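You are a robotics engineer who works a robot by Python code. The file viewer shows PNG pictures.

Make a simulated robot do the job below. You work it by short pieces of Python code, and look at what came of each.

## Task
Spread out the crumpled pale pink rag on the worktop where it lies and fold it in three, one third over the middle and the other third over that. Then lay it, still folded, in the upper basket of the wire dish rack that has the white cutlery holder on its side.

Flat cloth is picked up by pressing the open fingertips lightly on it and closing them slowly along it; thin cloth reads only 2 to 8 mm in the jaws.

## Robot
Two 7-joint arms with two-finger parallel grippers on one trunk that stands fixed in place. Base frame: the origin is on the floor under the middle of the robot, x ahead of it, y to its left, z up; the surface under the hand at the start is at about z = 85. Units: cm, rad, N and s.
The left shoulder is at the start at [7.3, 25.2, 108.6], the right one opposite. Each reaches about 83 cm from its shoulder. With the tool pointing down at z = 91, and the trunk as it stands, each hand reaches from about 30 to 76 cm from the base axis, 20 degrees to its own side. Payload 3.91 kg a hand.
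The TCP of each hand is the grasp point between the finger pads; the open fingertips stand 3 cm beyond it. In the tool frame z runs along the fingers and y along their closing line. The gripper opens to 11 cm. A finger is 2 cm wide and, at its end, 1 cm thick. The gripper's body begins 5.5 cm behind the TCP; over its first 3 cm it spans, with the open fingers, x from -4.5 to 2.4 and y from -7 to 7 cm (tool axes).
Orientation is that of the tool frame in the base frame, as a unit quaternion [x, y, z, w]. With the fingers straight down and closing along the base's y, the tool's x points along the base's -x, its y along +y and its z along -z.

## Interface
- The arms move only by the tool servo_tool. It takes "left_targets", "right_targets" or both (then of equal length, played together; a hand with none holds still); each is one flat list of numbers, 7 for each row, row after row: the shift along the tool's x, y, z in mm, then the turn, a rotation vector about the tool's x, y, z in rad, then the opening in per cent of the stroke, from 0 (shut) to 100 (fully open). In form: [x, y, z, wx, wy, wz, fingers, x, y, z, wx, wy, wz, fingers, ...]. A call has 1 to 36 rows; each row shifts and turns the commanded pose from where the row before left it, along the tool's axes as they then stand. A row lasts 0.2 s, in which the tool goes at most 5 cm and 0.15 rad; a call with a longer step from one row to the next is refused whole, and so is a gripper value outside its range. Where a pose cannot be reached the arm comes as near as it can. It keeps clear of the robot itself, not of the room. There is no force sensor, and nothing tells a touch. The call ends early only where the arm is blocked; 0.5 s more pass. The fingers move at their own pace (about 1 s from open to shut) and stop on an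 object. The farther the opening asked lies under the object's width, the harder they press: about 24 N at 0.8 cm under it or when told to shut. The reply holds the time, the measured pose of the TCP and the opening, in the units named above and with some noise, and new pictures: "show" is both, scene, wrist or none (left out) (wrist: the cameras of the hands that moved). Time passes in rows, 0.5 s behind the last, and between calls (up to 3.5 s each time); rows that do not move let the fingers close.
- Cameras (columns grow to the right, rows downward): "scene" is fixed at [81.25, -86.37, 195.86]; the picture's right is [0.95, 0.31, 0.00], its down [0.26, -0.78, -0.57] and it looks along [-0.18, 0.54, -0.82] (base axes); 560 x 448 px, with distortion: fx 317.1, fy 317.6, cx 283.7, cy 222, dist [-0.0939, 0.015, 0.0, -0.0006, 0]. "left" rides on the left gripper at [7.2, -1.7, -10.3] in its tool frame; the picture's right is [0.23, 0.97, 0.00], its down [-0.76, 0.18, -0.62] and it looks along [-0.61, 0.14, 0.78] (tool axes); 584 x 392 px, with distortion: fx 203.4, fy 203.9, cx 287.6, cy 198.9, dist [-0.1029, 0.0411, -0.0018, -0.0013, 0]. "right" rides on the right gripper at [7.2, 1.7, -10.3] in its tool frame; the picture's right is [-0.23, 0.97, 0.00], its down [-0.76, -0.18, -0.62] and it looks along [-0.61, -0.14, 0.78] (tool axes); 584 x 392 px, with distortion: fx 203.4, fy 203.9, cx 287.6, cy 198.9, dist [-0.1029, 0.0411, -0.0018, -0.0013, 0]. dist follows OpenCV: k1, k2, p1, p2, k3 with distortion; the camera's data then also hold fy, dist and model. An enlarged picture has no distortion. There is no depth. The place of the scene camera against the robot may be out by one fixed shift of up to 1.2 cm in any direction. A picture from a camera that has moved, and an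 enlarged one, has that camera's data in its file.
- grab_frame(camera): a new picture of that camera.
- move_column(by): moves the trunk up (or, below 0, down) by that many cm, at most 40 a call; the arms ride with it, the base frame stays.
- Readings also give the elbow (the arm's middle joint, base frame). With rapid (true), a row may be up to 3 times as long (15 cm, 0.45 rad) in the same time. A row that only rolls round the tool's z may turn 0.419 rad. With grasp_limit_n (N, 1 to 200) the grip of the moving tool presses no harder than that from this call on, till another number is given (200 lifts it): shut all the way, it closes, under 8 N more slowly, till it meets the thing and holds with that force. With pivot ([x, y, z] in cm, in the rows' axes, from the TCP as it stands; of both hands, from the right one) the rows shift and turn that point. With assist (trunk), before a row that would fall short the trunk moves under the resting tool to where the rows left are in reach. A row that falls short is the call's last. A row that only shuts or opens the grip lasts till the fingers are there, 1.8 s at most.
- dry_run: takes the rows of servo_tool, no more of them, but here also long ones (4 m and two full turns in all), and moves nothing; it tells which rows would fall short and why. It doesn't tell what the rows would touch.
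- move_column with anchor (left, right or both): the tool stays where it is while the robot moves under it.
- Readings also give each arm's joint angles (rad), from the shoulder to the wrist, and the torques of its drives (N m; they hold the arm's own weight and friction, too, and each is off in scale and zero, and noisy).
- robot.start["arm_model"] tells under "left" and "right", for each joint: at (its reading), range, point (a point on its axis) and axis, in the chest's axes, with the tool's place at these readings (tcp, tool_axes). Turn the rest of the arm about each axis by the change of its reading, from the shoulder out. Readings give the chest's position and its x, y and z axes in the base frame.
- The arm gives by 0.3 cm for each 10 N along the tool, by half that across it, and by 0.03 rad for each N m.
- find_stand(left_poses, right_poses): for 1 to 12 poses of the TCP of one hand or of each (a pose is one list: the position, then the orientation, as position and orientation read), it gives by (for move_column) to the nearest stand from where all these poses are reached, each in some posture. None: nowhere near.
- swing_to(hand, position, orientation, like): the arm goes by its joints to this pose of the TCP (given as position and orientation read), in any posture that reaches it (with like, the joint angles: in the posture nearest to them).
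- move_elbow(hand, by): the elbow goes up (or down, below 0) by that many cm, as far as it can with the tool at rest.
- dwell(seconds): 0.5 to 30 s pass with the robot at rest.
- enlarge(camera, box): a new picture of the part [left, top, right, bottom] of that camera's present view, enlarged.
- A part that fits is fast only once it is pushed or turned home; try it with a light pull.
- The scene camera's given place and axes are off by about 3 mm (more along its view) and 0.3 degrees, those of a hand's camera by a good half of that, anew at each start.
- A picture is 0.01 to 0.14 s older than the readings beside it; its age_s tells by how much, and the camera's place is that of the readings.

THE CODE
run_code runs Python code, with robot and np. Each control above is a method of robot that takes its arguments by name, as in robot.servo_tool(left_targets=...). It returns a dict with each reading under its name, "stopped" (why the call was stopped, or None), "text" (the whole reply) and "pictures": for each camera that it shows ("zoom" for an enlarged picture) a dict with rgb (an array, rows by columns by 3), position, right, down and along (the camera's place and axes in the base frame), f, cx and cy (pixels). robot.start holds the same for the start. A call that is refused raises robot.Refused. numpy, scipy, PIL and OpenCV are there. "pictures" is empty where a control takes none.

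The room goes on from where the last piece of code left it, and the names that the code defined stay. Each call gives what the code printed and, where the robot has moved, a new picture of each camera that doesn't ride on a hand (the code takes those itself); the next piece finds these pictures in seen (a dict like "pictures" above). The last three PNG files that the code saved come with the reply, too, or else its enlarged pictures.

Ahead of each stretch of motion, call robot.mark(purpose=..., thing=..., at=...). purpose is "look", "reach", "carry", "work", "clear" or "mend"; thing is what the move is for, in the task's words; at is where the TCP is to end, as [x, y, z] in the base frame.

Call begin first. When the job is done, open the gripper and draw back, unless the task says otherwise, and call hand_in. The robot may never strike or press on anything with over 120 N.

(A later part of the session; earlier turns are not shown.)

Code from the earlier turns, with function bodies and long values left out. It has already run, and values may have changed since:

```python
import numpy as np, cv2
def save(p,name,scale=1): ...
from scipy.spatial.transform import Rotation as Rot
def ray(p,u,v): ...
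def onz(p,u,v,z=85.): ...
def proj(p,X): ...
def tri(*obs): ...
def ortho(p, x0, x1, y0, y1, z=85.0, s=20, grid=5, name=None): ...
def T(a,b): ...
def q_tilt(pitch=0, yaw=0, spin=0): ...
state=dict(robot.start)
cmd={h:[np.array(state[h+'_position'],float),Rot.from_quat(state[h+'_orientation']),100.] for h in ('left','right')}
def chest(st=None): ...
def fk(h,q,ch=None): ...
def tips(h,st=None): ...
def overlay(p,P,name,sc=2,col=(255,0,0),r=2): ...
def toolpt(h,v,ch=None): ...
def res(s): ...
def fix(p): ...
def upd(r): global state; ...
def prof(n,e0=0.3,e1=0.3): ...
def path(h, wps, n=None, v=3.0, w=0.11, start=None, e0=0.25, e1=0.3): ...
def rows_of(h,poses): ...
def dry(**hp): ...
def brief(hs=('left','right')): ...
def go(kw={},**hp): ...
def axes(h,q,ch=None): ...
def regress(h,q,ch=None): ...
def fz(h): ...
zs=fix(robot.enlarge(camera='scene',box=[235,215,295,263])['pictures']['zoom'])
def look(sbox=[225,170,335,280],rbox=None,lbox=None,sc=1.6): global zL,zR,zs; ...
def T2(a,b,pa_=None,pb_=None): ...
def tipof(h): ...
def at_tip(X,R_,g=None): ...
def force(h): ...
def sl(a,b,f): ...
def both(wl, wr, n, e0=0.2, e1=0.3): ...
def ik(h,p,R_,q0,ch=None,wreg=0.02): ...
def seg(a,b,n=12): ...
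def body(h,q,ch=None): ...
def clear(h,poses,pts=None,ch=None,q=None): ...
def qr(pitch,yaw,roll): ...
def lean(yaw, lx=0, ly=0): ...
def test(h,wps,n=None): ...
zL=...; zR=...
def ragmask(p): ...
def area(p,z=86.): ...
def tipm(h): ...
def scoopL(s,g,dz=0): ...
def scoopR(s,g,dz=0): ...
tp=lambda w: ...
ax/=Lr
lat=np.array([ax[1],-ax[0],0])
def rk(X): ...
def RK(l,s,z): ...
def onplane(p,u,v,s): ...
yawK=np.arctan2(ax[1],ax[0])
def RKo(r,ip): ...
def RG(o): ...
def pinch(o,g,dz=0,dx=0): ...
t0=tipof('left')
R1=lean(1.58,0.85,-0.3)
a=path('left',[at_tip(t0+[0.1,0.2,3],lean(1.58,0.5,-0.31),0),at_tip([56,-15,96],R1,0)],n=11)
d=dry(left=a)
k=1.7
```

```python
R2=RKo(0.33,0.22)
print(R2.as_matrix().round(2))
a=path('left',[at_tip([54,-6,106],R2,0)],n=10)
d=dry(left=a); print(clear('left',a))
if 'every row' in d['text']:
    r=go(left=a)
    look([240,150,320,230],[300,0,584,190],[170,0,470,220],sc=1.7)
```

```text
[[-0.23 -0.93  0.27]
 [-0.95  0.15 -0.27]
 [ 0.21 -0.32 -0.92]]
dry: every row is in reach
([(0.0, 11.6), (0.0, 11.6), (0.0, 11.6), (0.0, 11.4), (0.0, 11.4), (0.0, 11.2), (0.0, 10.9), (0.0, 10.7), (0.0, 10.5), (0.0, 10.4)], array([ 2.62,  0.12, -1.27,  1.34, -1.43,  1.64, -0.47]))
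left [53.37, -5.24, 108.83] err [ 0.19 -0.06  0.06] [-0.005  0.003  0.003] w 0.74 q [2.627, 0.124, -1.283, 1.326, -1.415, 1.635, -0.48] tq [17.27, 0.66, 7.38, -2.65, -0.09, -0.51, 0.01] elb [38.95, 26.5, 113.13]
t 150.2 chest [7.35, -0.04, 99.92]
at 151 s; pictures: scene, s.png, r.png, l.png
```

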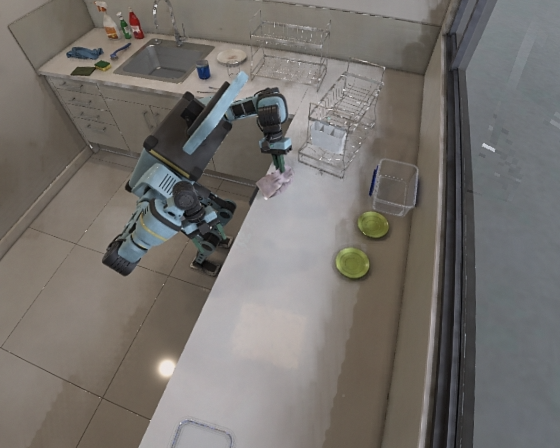

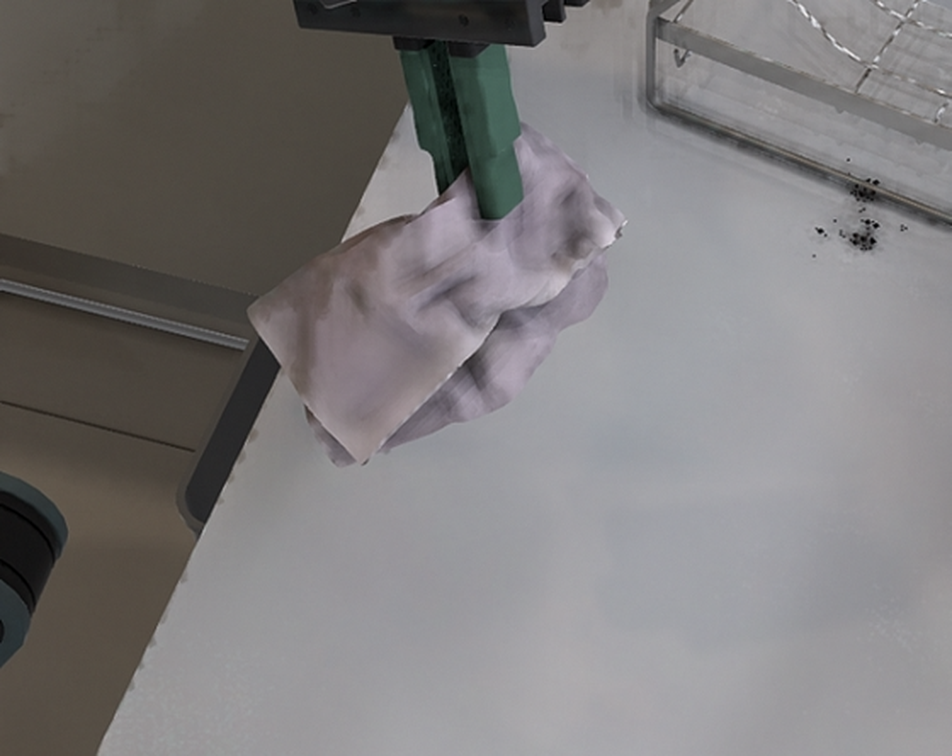

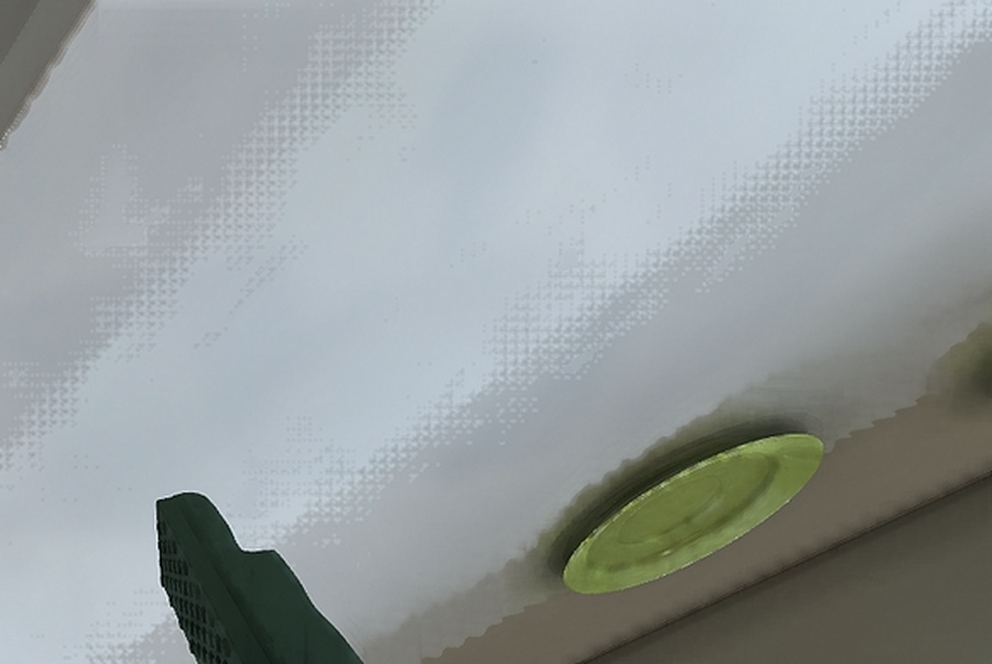

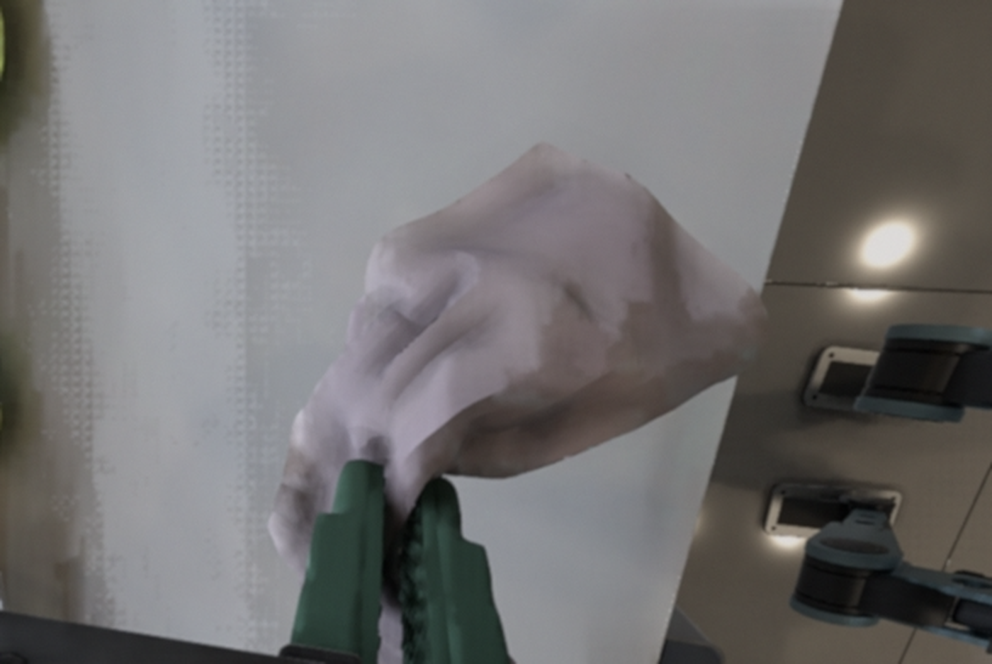

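```python
k=1.7
t0=tipm('left')
def rel(X): X=np.array(X)-t0; return np.round([X@lat,X@ax,X[2]],1)
for nm,a_,b_ in [('top corner',(366,463),(543,143)),('near corner',(247,312),(765,315)),('mid edge',(497,318),(378,245))]:
    X,e=T2(a_,b_,zs,zL); print(nm,X,e,rel(X))
for nm,uv in [('inner loop -y',(340,466)),('+y flap corner',(626,222)),('+y near',(522,124)),('far mid',(540,365)),('far +y',(606,280))]:
    print(nm,[rel(onz(zs,uv[0]/k,uv[1]/k,z)).tolist() for z in (96,98,100,102,104)])
look([250,160,300,205],None,None,sc=1.8)
```

```text
top corner [ 52.1  -15.4   99.85] [0.01 0.01] [-0.2 -9.6 -6.2]
near corner [ 45.66 -11.16 102.23] [0.16 0.16] [-7.4 -6.7 -3.8]
mid edge [ 55.75 -11.53 105.5 ] [0.74 0.74] [ 2.6 -5.  -0.6]
inner loop -y [[-2.8, -7.7, -10.1], [-1.9, -9.0, -8.1], [-1.0, -10.3, -6.1], [-0.1, -11.6, -4.1], [0.8, -13.0, -2.1]]
+y flap corner [[1.2, 10.7, -10.1], [2.1, 9.0, -8.1], [2.9, 7.3, -6.1], [3.7, 5.6, -4.1], [4.5, 3.9, -2.1]]
+y near [[-5.9, 13.8, -10.1], [-4.9, 12.0, -8.1], [-3.9, 10.3, -6.1], [-3.0, 8.5, -4.1], [-2.0, 6.7, -2.1]]
far mid [[1.9, 1.4, -10.1], [2.7, -0.1, -8.1], [3.5, -1.6, -6.1], [4.4, -3.1, -4.1], [5.2, -4.6, -2.1]]
far +y [[2.1, 7.2, -10.1], [2.9, 5.5, -8.1], [3.7, 3.9, -6.1], [4.5, 2.3, -4.1], [5.3, 0.7, -2.1]]
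at 151 s; pictures: s.png
```

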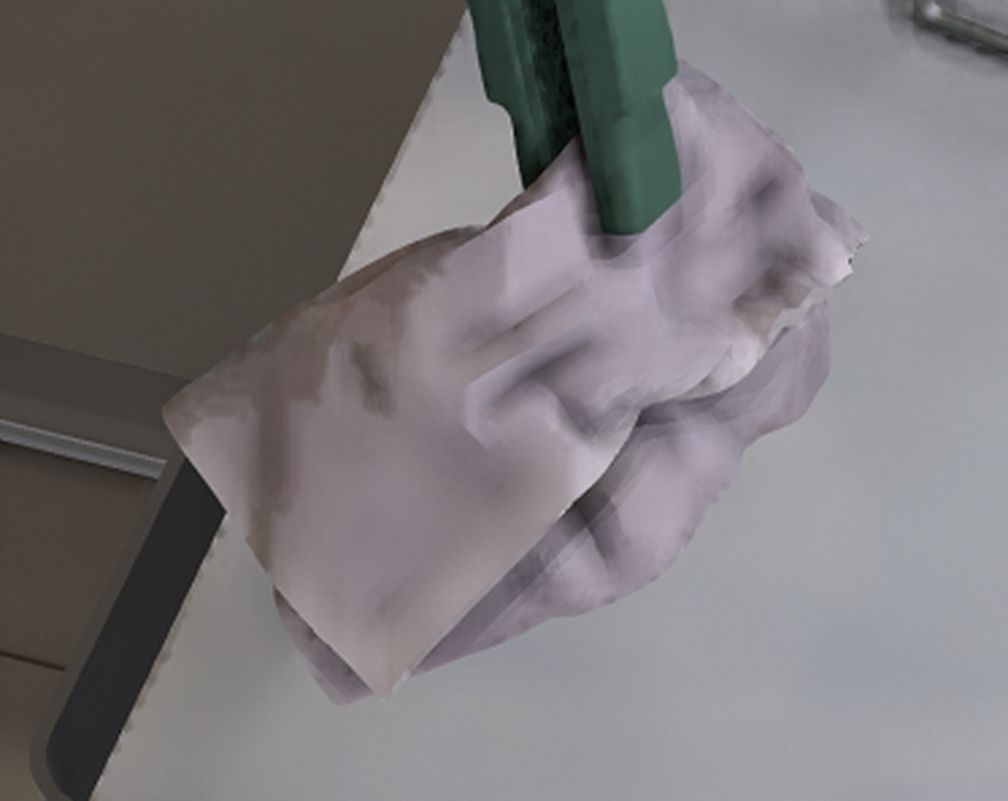

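```python
robot.mark(purpose='carry',thing='pale pink rag',at=[float(x) for x in at_tip(RK(-1.5,18,108.5),RKo(0.36,0.1))[0]])
r=upd(robot.move_column(by=20)); print(r['text'])
for h in cmd:
    cmd[h][0]=np.array(state[h+'_position'],float); cmd[h][1]=Rot.from_quat(state[h+'_orientation'])
rack=np.vstack([seg(RK(l,s,100),RK(l,s,119.4),20) for l in(-8.8,8.8) for s in(0,42.4)]+[seg(RK(-8.8,s,z),RK(8.8,s,z),20) for s in(0,42.4) for z in(119.4,112.6)]+[seg(RK(l,0,112.6),RK(l,42.4,112.6),45) for l in(-10,-7.4,7.4,10)])
a=path('left',[at_tip([58.5,12,131],R2,0),at_tip(RK(0,9,131),RKo(0.36,0.12),0),at_tip(RK(1,15,124.5),RKo(0.4,-0.35),0)],n=21)
d=dry(left=a); print(clear('left',a,rack))
```

```text
time: 154.0
left_position: [53.42, -5.05, 128.59]
left_orientation: [-0.62, 0.759, -0.196, 0.019]
left_width: 0.74
left_joint angles: [2.332, 0.068, -1.274, 1.148, -1.473, 1.641, -0.613]
left_joint torques: [18.82, 1.17, 7.46, -1.87, -0.05, -0.39, -0.06]
left_elbow: [35.52, 24.64, 132.55]
right_position: [40.17, -40.67, 123.68]
right_orientation: [0.33, 0.927, -0.013, 0.177]
right_width: 7.71
right_joint angles: [0.204, 1.981, 0.667, 2.028, -1.3, 1.621, -1.803]
right_joint torques: [8.53, 10.67, 7.28, -3.96, -0.34, -0.12, -0.05]
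right_elbow: [10.0, -55.14, 133.1]
trunk travel left (down, up): [-44.6, 6.8]
chest position: [2.98, -0.06, 119.55]
chest axes: [[0.9325, 0.0, -0.3611], [0.0, 1.0, 0.0001], [0.3611, 0.0, 0.9325]]
dry: left hand would fall short: row 14 (row 14: the arm is stretched; short by 0.9 cm and 0.0 rad; another posture of the arm reaches the last pose; with assist the robot looks for a place from which the rows are in reach)
([(0.0, 19.7), (0.0, 19.8), (0.0, 20.0), (0.0, 20.3), (0.0, 20.8), (0.0, 20.7), (0.0, 19.7), (0.0, 18.6), (0.0, 17.7), (0.0, 17.0), (0.0, 16.9), (0.0, 17.2), (0.0, 18.0), (0.4, 18.5), (0.6, 18.8), (0.2, 18.5), (0.0, 17.5), (0.0, 16.0), (0.0, 14.0), (0.0, 12.8), (0.0, 12.4)], array([ 2.35,  0.46, -1.55,  0.85, -1.84,  1.62, -1.45]))
at 155 s; pictures: scene
```

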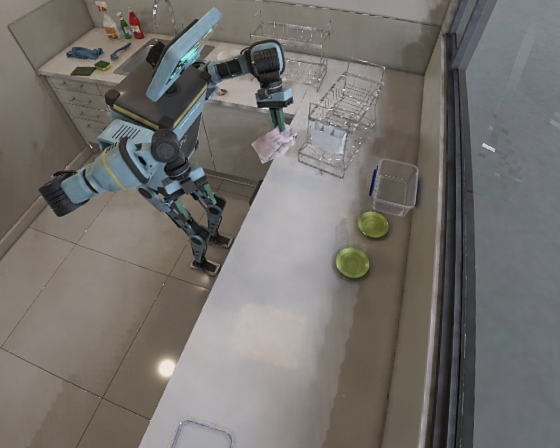

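```python
a=path('left',[at_tip([56,11,130.5],RKo(0.38,0.2),0),at_tip(RK(-4,8,131),RKo(0.42,0.1),0),at_tip(RK(1,15,124.5),RKo(0.4,-0.35),0)],n=21)
a2=path('left',[at_tip(RK(0.5,21,113),RKo(0.38,-0.4),0),at_tip(RK(-1.5,18.5,108.5),RKo(0.34,0.05),0)],n=12,start=a[-1])
d=dry(left=a+a2); print(clear('left',a+a2,rack))
if 'every row' in d['text']:
    r=go(left=a)
    look([300,55,400,150],None,[],sc=1.9)
```

```text
dry: every row is in reach
([(0.0, 19.7), (0.0, 19.8), (0.0, 20.1), (0.0, 20.4), (0.0, 21.0), (0.0, 21.0), (0.0, 19.9), (0.0, 18.9), (0.0, 18.1), (0.0, 17.4), (0.0, 17.1), (0.0, 17.2), (0.0, 17.6), (0.0, 18.2), (0.0, 18.5), (0.0, 18.0), (0.0, 17.0), (0.0, 15.8), (0.0, 14.0), (0.0, 12.8), (0.0, 12.4), (0.0, 11.7), (0.0, 10.0), (0.0, 8.3), (0.0, 7.1), (0.0, 6.3), (0.0, 4.7), (0.0, 3.7), (0.0, 2.7), (0.0, 2.0), (0.0, 1.5), (0.0, 1.4), (0.0, 1.4)], array([ 2.04,  0.72, -1.4 ,  0.97, -1.61,  1.47, -1.52]))
left [68.57, 33.33, 127.21] err [-0.14 -0.13  0.12] [-0.007 -0.002 -0.   ] w 0.74 q [2.327, 0.461, -1.487, 0.85, -1.897, 1.656, -1.449] tq [20.85, -2.8, 5.89, -0.39, -0.42, -0.56, -0.02] elb [33.5, 37.03, 130.98]
t 159.4 chest [2.95, -0.06, 119.56]
at 161 s; pictures: scene, s.png, l.png
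```

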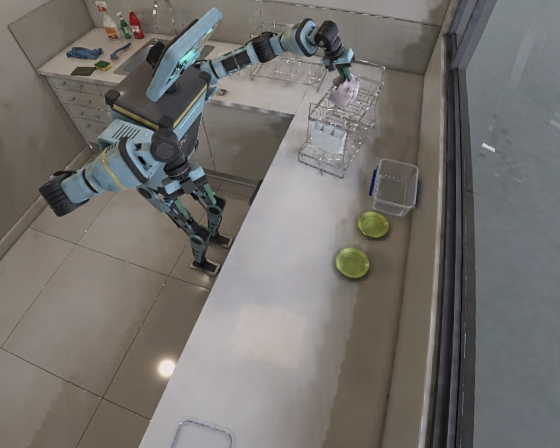

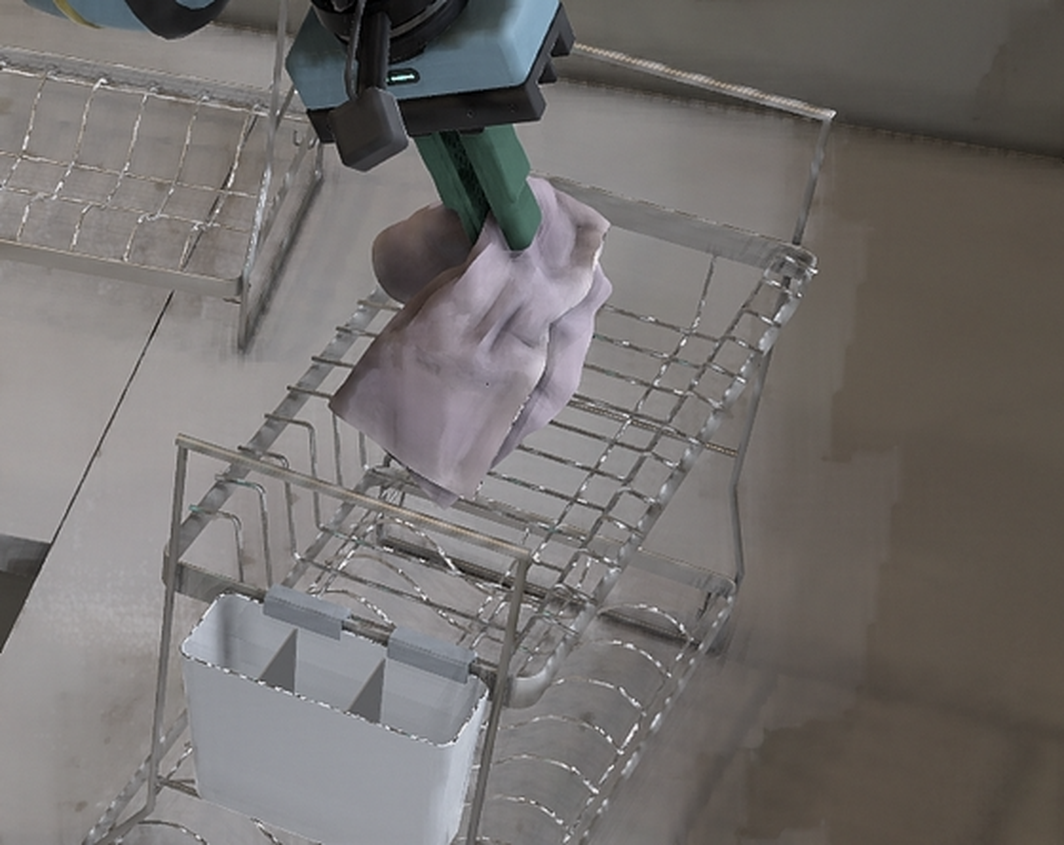

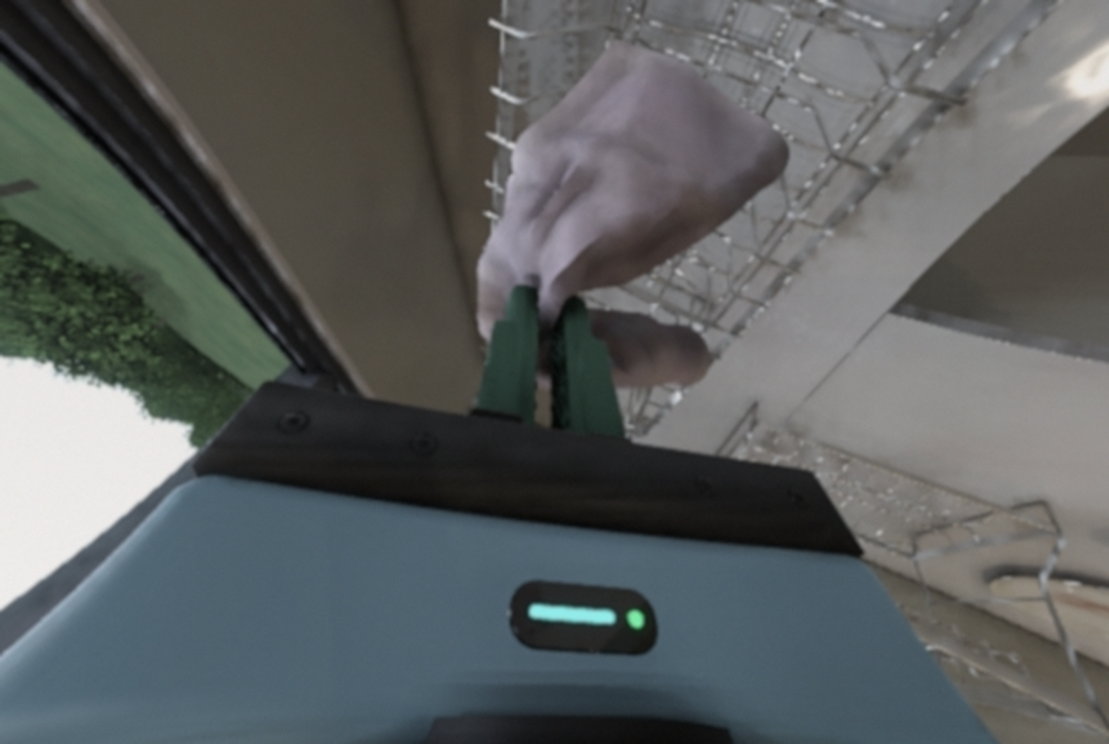

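```python
k=1.9
t0=tipm('left'); print(rk(t0).round(1))
for nm,a_,b_ in [('A low',(447,505),(632,42)),('A flap corner',(458,497),(612,43)),('A near',(331,404),(787,150)),('B near',(375,255),(710,355)),('B low?',(405,300),(680,325)),('mid edge',(547,345),(520,145))]:
    X,e=T2(a_,b_,zs,zL); print(nm,e,rk(X).round(1),rel(X))
look([322,62,368,115],None,[220,10,440,230],sc=1.9)
```

```text
[  0.9  14.9 124.6]
A low [0.45 0.45] [  2.5   8.2 114.8] [ 1.7 -6.6 -9.8]
A flap corner [0.53 0.53] [  3.1   8.2 115.5] [ 2.2 -6.6 -9.1]
A near [0.19 0.19] [ -4.7   9.1 117.4] [-5.5 -5.8 -7.3]
B near [0.11 0.11] [ -6.5  17.4 120.2] [-7.4  2.5 -4.4]
B low? [0.24 0.24] [ -5.   18.8 117.6] [-5.8  3.9 -7. ]
mid edge [0.44 0.44] [  4.4  10.8 122.1] [ 3.6 -4.  -2.5]
at 161 s; pictures: s.png, l.png
```

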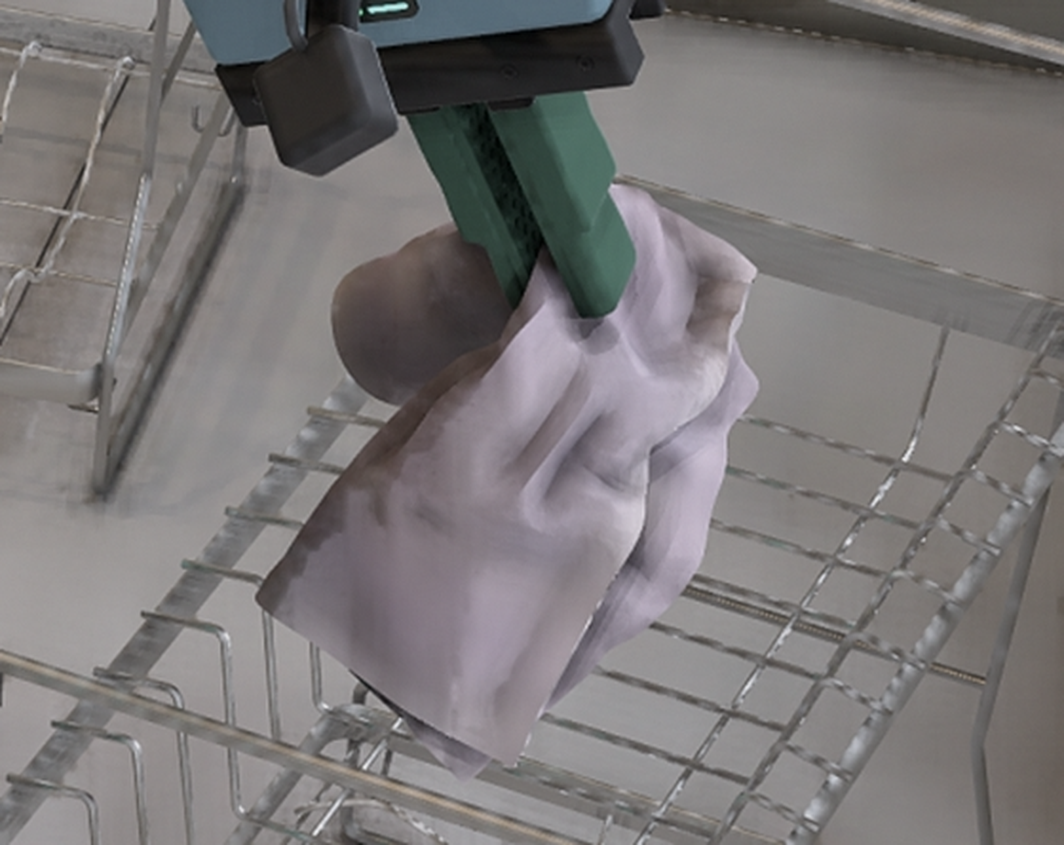

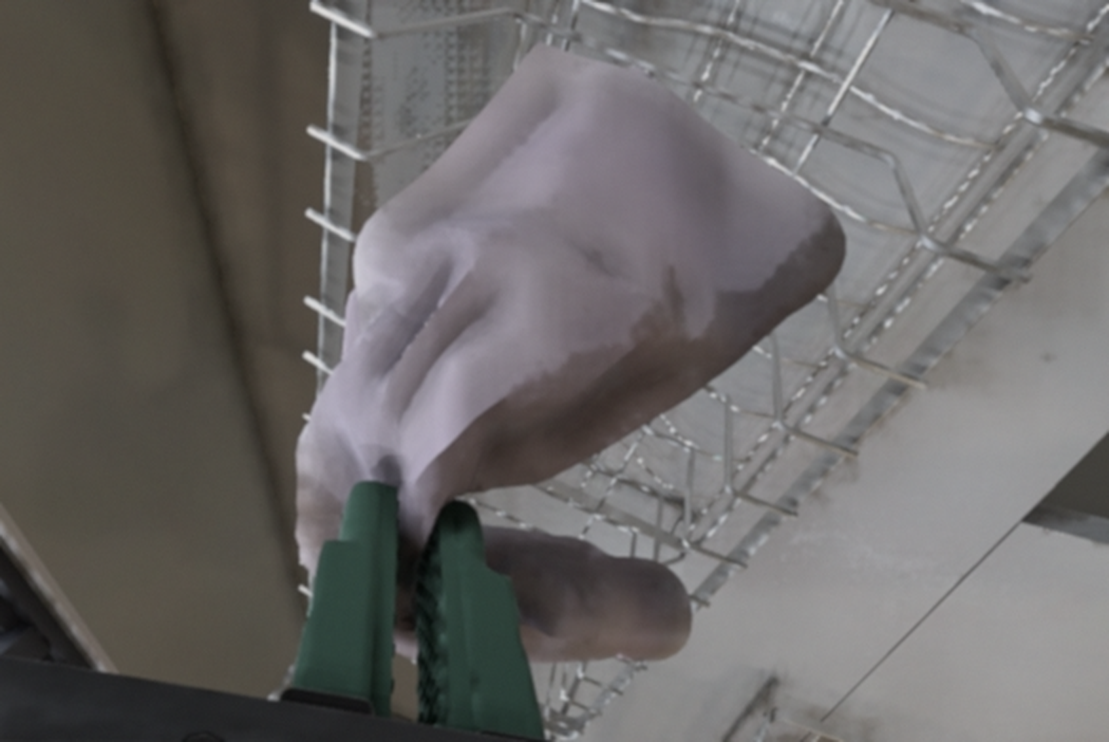

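```python
R3=RKo(0.68,0.16)
a=path('left',[at_tip(RK(0.6,17,121.5),RKo(0.58,-0.05),0),at_tip(RK(0.3,17.8,117.2),R3,0)],n=9)
a2=path('left',[at_tip(RK(-0.3,11,111.5),RKo(0.6,0.16),0)],n=8,start=a[-1])
d=dry(left=a+a2); print(clear('left',a+a2,rack))
if 'every row' in d['text']:
    r=go(left=a)
    look([315,65,380,130],None,[150,0,500,240],sc=1.9)
```

```text
dry: every row is in reach
([(0.0, 12.6), (0.0, 12.9), (0.0, 13.2), (0.0, 13.3), (0.0, 12.5), (0.0, 11.0), (0.0, 9.2), (0.0, 7.6), (0.0, 7.0), (0.0, 6.7), (0.0, 6.0), (0.0, 5.2), (0.0, 4.5), (0.0, 3.7), (0.0, 2.9), (0.0, 2.3), (0.0, 2.1)], array([ 1.97,  0.83, -1.29,  1.34, -1.65,  1.25, -1.26]))
left [68.05, 37.79, 119.71] err [-0.09 -0.11  0.21] [-0.    -0.003  0.003] w 0.73 q [2.042, 0.843, -1.229, 1.15, -1.599, 1.29, -1.468] tq [18.66, -1.82, 8.31, 0.91, 0.22, -0.87, -0.09] elb [28.91, 48.65, 122.46]
t 163.4 chest [2.95, -0.05, 119.56]
at 164 s; pictures: scene, s.png, l.png
```

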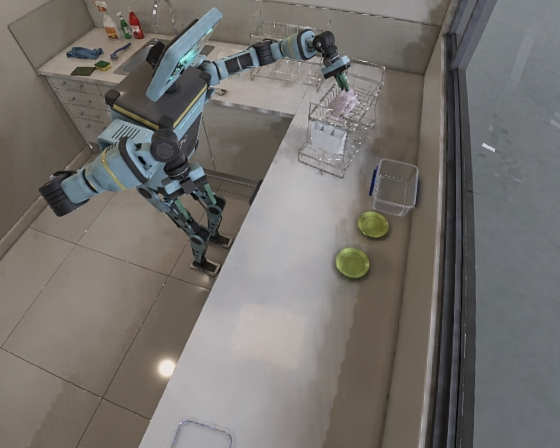

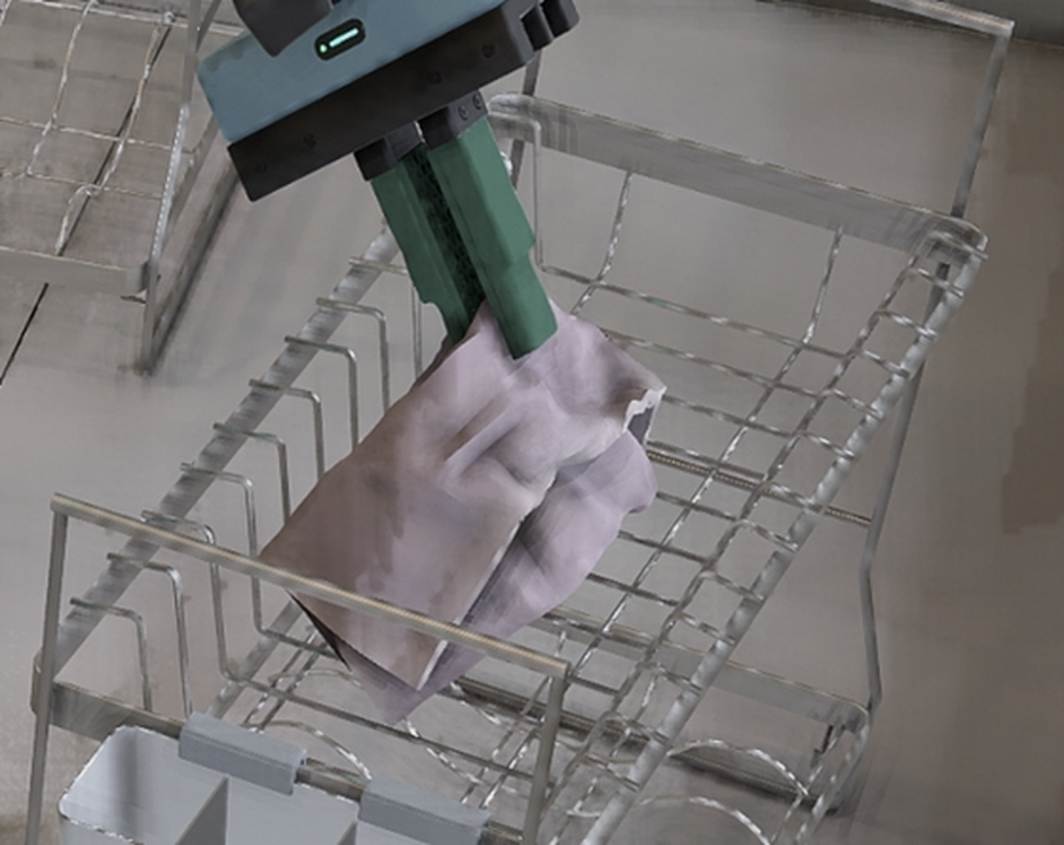

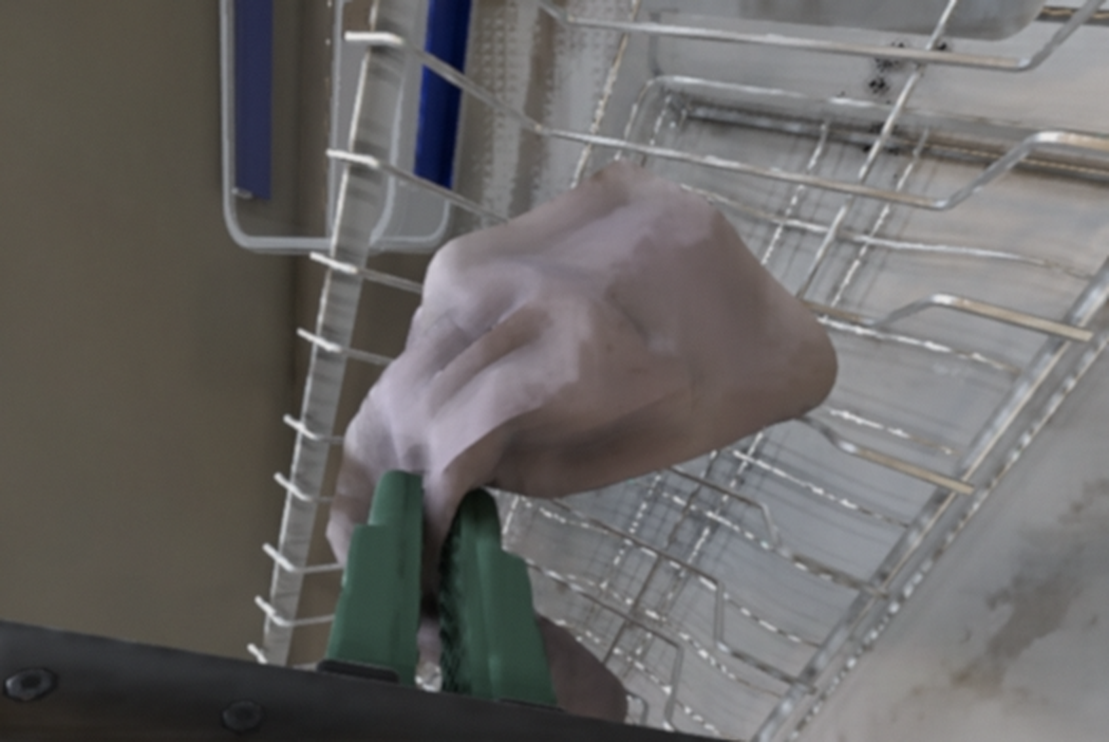

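```python
k=1.9
t0=tipm('left'); print(rk(t0).round(1))
for nm,a_,b_ in [('A low',(393,725),(640,168)),('A flap corner',(420,690),(612,163)),('A near',(259,560),(836,365))]:
    X,e=T2(a_,b_,zs,zL); print(nm,e,rk(X).round(1),rel(X))
print('B near',[rk(onz(zL,626/k,705/k,z)).round(1).tolist() for z in (108,110,112,114)])
print('B flap',[rk(onz(zs,666/k,390/k,z)).round(1).tolist() for z in (108,110,112,114,116)])
for nm,uv in [('w1',(1022,63)),('w2',(938,205)),('w2far',(540,130))]: print(nm,rk(onz(zL,uv[0]/k,uv[1]/k,106.9)).round(1))
for nm,uv in [('rim1',(1090,337)),('rim2',(972,490)),('far1',(347,38)),('far2',(329,153))]: print(nm,rk(onz(zL,uv[0]/k,uv[1]/k,112.4)).round(1))
save(robot.grab_frame(camera='left')['pictures']['left'],'l.png',1.9)
```

```text
[  0.2  17.7 117.4]
A low [0.3 0.3] [  1.3   8.2 109.2] [ 1.1 -9.5 -8.2]
A flap corner [0.12 0.12] [  1.8   8.5 110.5] [ 1.5 -9.1 -6.9]
A near [0.01 0.01] [ -6.   11.7 111. ] [-6.2 -6.  -6.4]
B near [[-5.4, 24.7, 108.0], [-5.5, 23.6, 110.0], [-5.7, 22.5, 112.0], [-5.9, 21.4, 114.0]]
B flap [[1.7, 32.9, 108.0], [2.4, 29.8, 110.0], [3.2, 26.7, 112.0], [4.0, 23.7, 114.0], [4.8, 20.6, 116.0]]
w1 [ -5.9   4.4 106.9]
w2 [ -5.9   7.4 106.9]
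w2far [  6.7   7.3 106.9]
rim1 [ -9.7  10.1 112.4]
rim2 [ -9.7  13.3 112.4]
far1 [ 10.9   7.2 112.4]
far2 [ 10.9  10.2 112.4]
at 164 s; pictures: l.png
```

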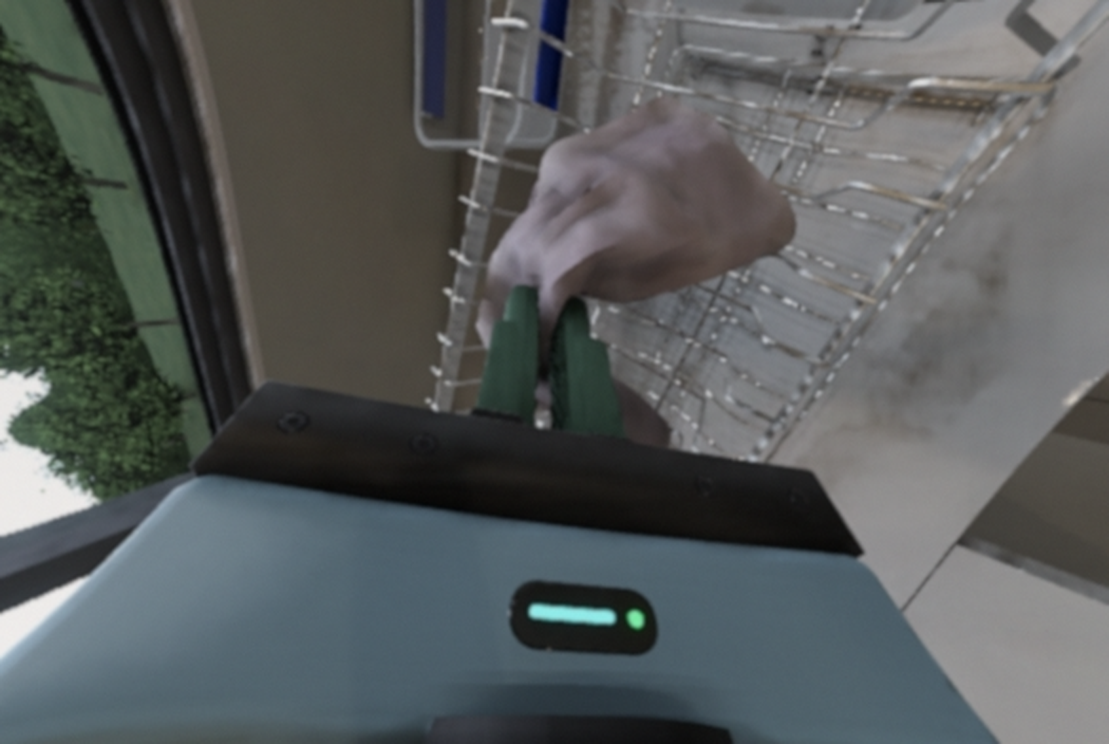

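```python
a=path('left',[at_tip(RK(0.7,17.9,115.3),R3,0),at_tip(RK(0.7,15.2,114.8),R3,0),at_tip(RK(0.4,13.3,113.2),RKo(0.64,0.18),0)],n=9)
d=dry(left=a); print(clear('left',a,rack))
if 'every row' in d['text']:
    r=go(left=a); print(force('left'))
    look([315,70,380,135],None,[],sc=1.9)
```

```text
dry: every row is in reach
([(0.0, 6.6), (0.0, 5.7), (0.0, 5.1), (0.0, 4.9), (0.0, 4.8), (0.0, 4.6), (0.0, 4.1), (0.0, 3.6), (0.0, 3.4)], array([ 1.98,  0.84, -1.25,  1.26, -1.62,  1.24, -1.35]))
left [67.37, 33.4, 115.64] err [-0.09 -0.11  0.08] [-0.002  0.006 -0.001] w 0.73 q [1.972, 0.838, -1.246, 1.272, -1.62, 1.248, -1.346] tq [19.05, -1.0, 8.47, 0.2, 0.14, -0.69, -0.03] elb [29.2, 47.97, 120.76]
t 165.7 chest [2.95, -0.05, 119.56]
[ 0.7 -0.5 -0.1]
at 166 s; pictures: scene, s.png, l.png
```

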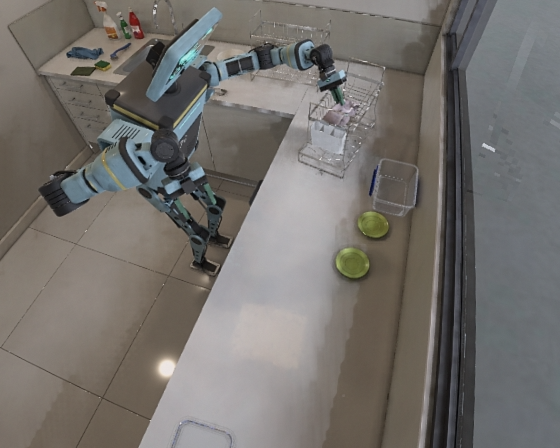

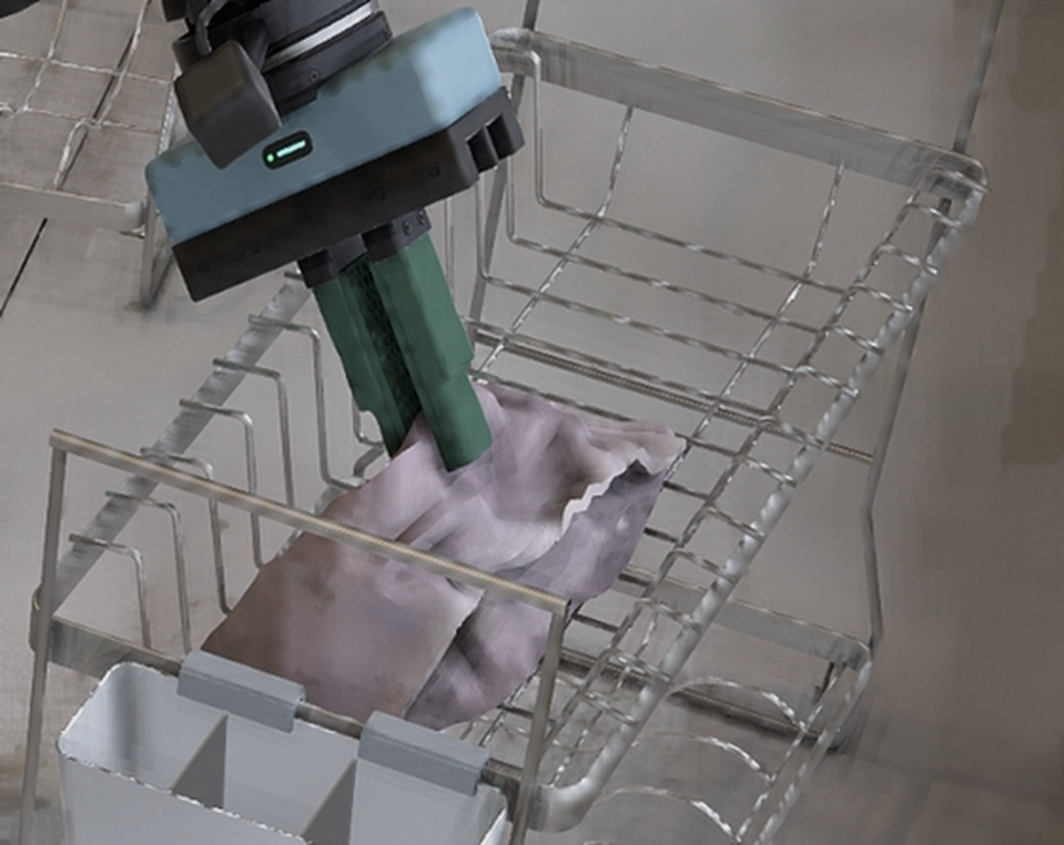

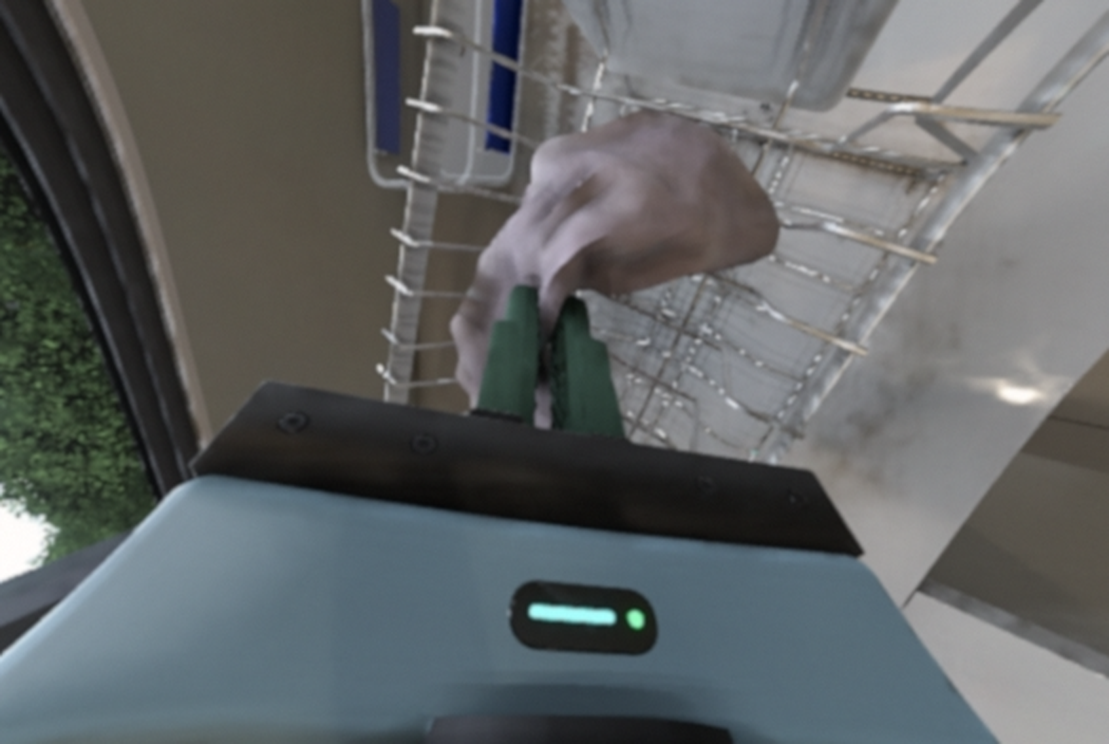

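```python
print(cmd['left'][0], cmd['left'][2], rk(tipof('left')))
look([305,55,390,135],None,[])
```

```text
[ 67.45885278  33.51097423 115.56106353] 0.0 [  0.4  13.3 113.2]
at 166 s; pictures: s.png, l.png
```

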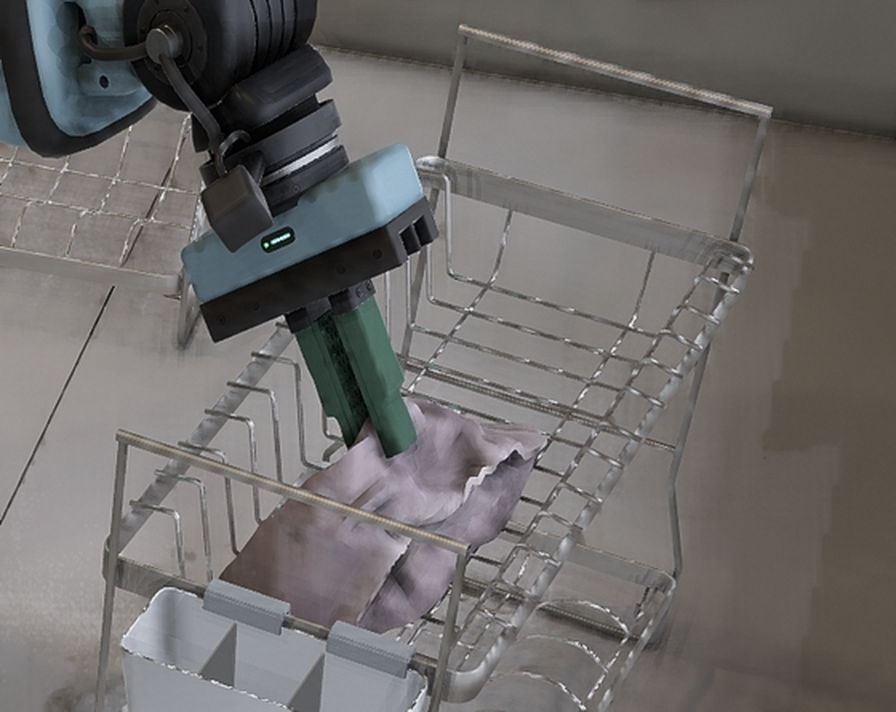

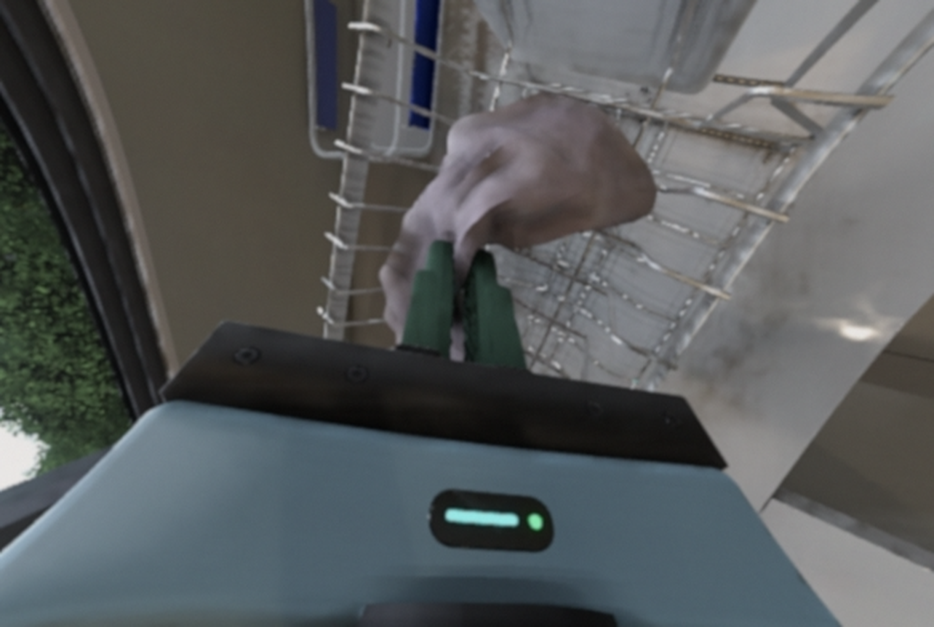

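```python
for (l,s,z,r,ip) in [(-0.3,11.8,111.3,0.6,0.16),(-1.2,12,110.6,0.55,0.16),(-1.8,12,110.2,0.5,0.16),(-2.2,12,109.6,0.42,0.16),(-1.5,12,110.8,0.6,0.16)]:
    p=at_tip(RK(l,s,z),RKo(r,ip),0)
    p2=at_tip(RK(l,s,z),RKo(r,ip),25)
    c,q=clear('left',[p,p2],rack)
    d=dry(left=path('left',[p],n=6))
    print((l,s,z,r,ip),np.round(c,2).tolist(),'every row' in d['text'])
```

```text
dry: every row is in reach
(-0.3, 11.8, 111.3, 0.6, 0.16) [[0.0, 1.9], [0.0, 1.9]] True
dry: every row is in reach
(-1.2, 12, 110.6, 0.55, 0.16) [[0.0, 1.5], [0.0, 1.5]] True
dry: every row is in reach
(-1.8, 12, 110.2, 0.5, 0.16) [[0.0, 1.5], [0.0, 1.5]] True
dry: every row is in reach
(-2.2, 12, 109.6, 0.42, 0.16) [[0.0, 1.6], [0.0, 1.6]] True
dry: every row is in reach
(-1.5, 12, 110.8, 0.6, 0.16) [[0.0, 1.3], [0.0, 1.3]] True
at 166 s; pictures: scene
```

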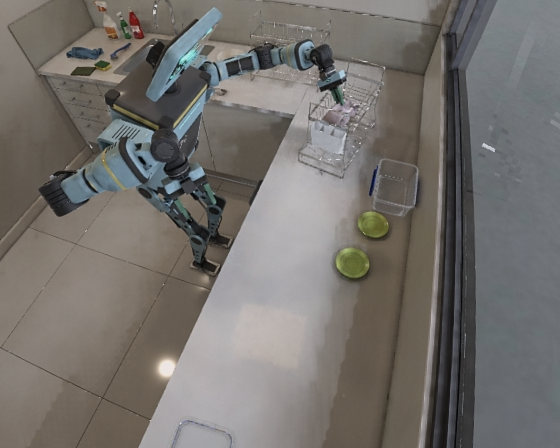

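```python
p=at_tip(RK(-1.8,12,110.2),RKo(0.5,0.16),0)
robot.mark(purpose='carry',thing='pale pink rag',at=[float(v) for v in p[0]])
go(left=path('left',[p],n=7))
print(force('left'))
look([305,55,390,135],None,[])
```

```text
left [65.13, 32.42, 112.86] err [-0.25 -0.14  0.06] [ 0.005 -0.003  0.001] w 0.73 q [1.991, 0.84, -1.323, 1.321, -1.599, 1.33, -1.286] tq [18.23, -0.86, 8.41, 0.33, 0.02, -0.7, -0.01] elb [29.31, 47.89, 120.65]
t 167.5 chest [2.98, -0.05, 119.5]
[-0.2  0.1  0.4]
at 168 s; pictures: scene, s.png, l.png
```

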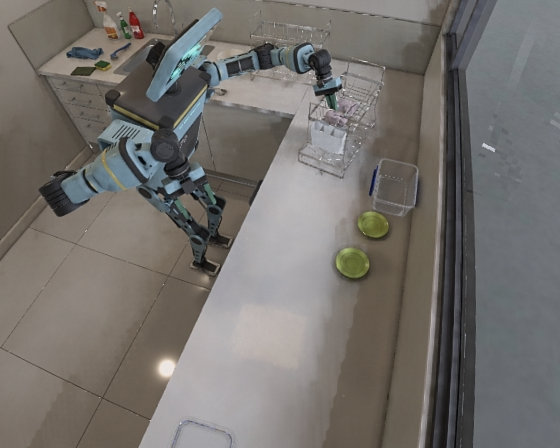

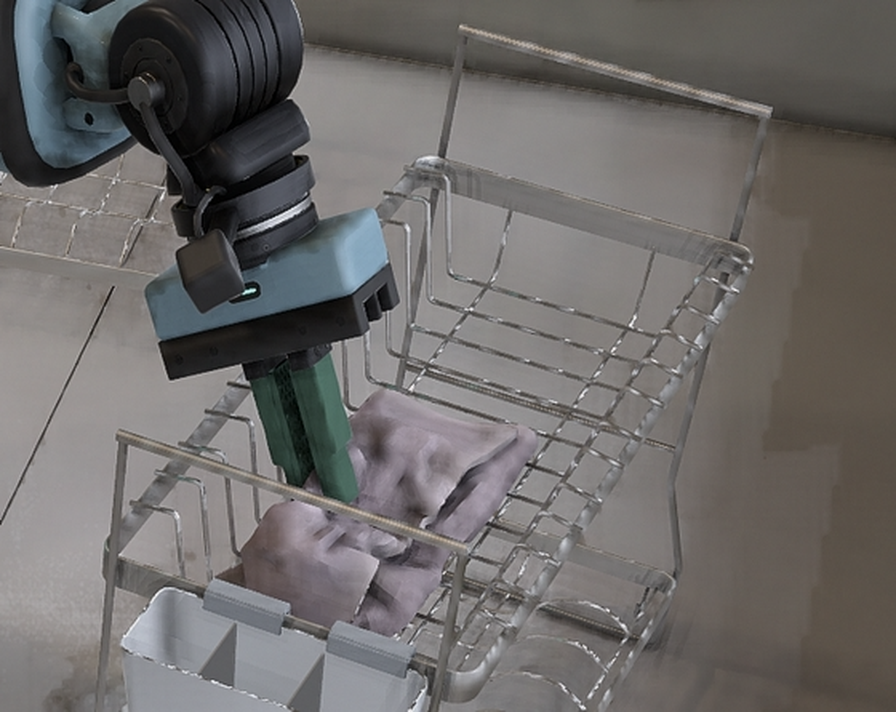

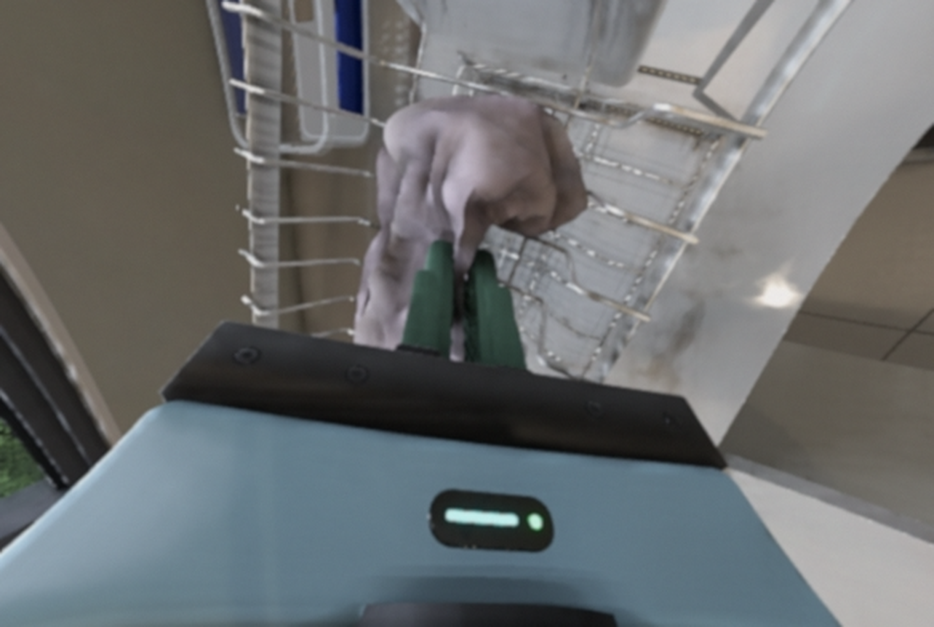

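```python
print(k, yawK)
look([330,92,365,122],None,None)
```

```text
1.9 1.3737179784099145
at 168 s; pictures: s.png
```

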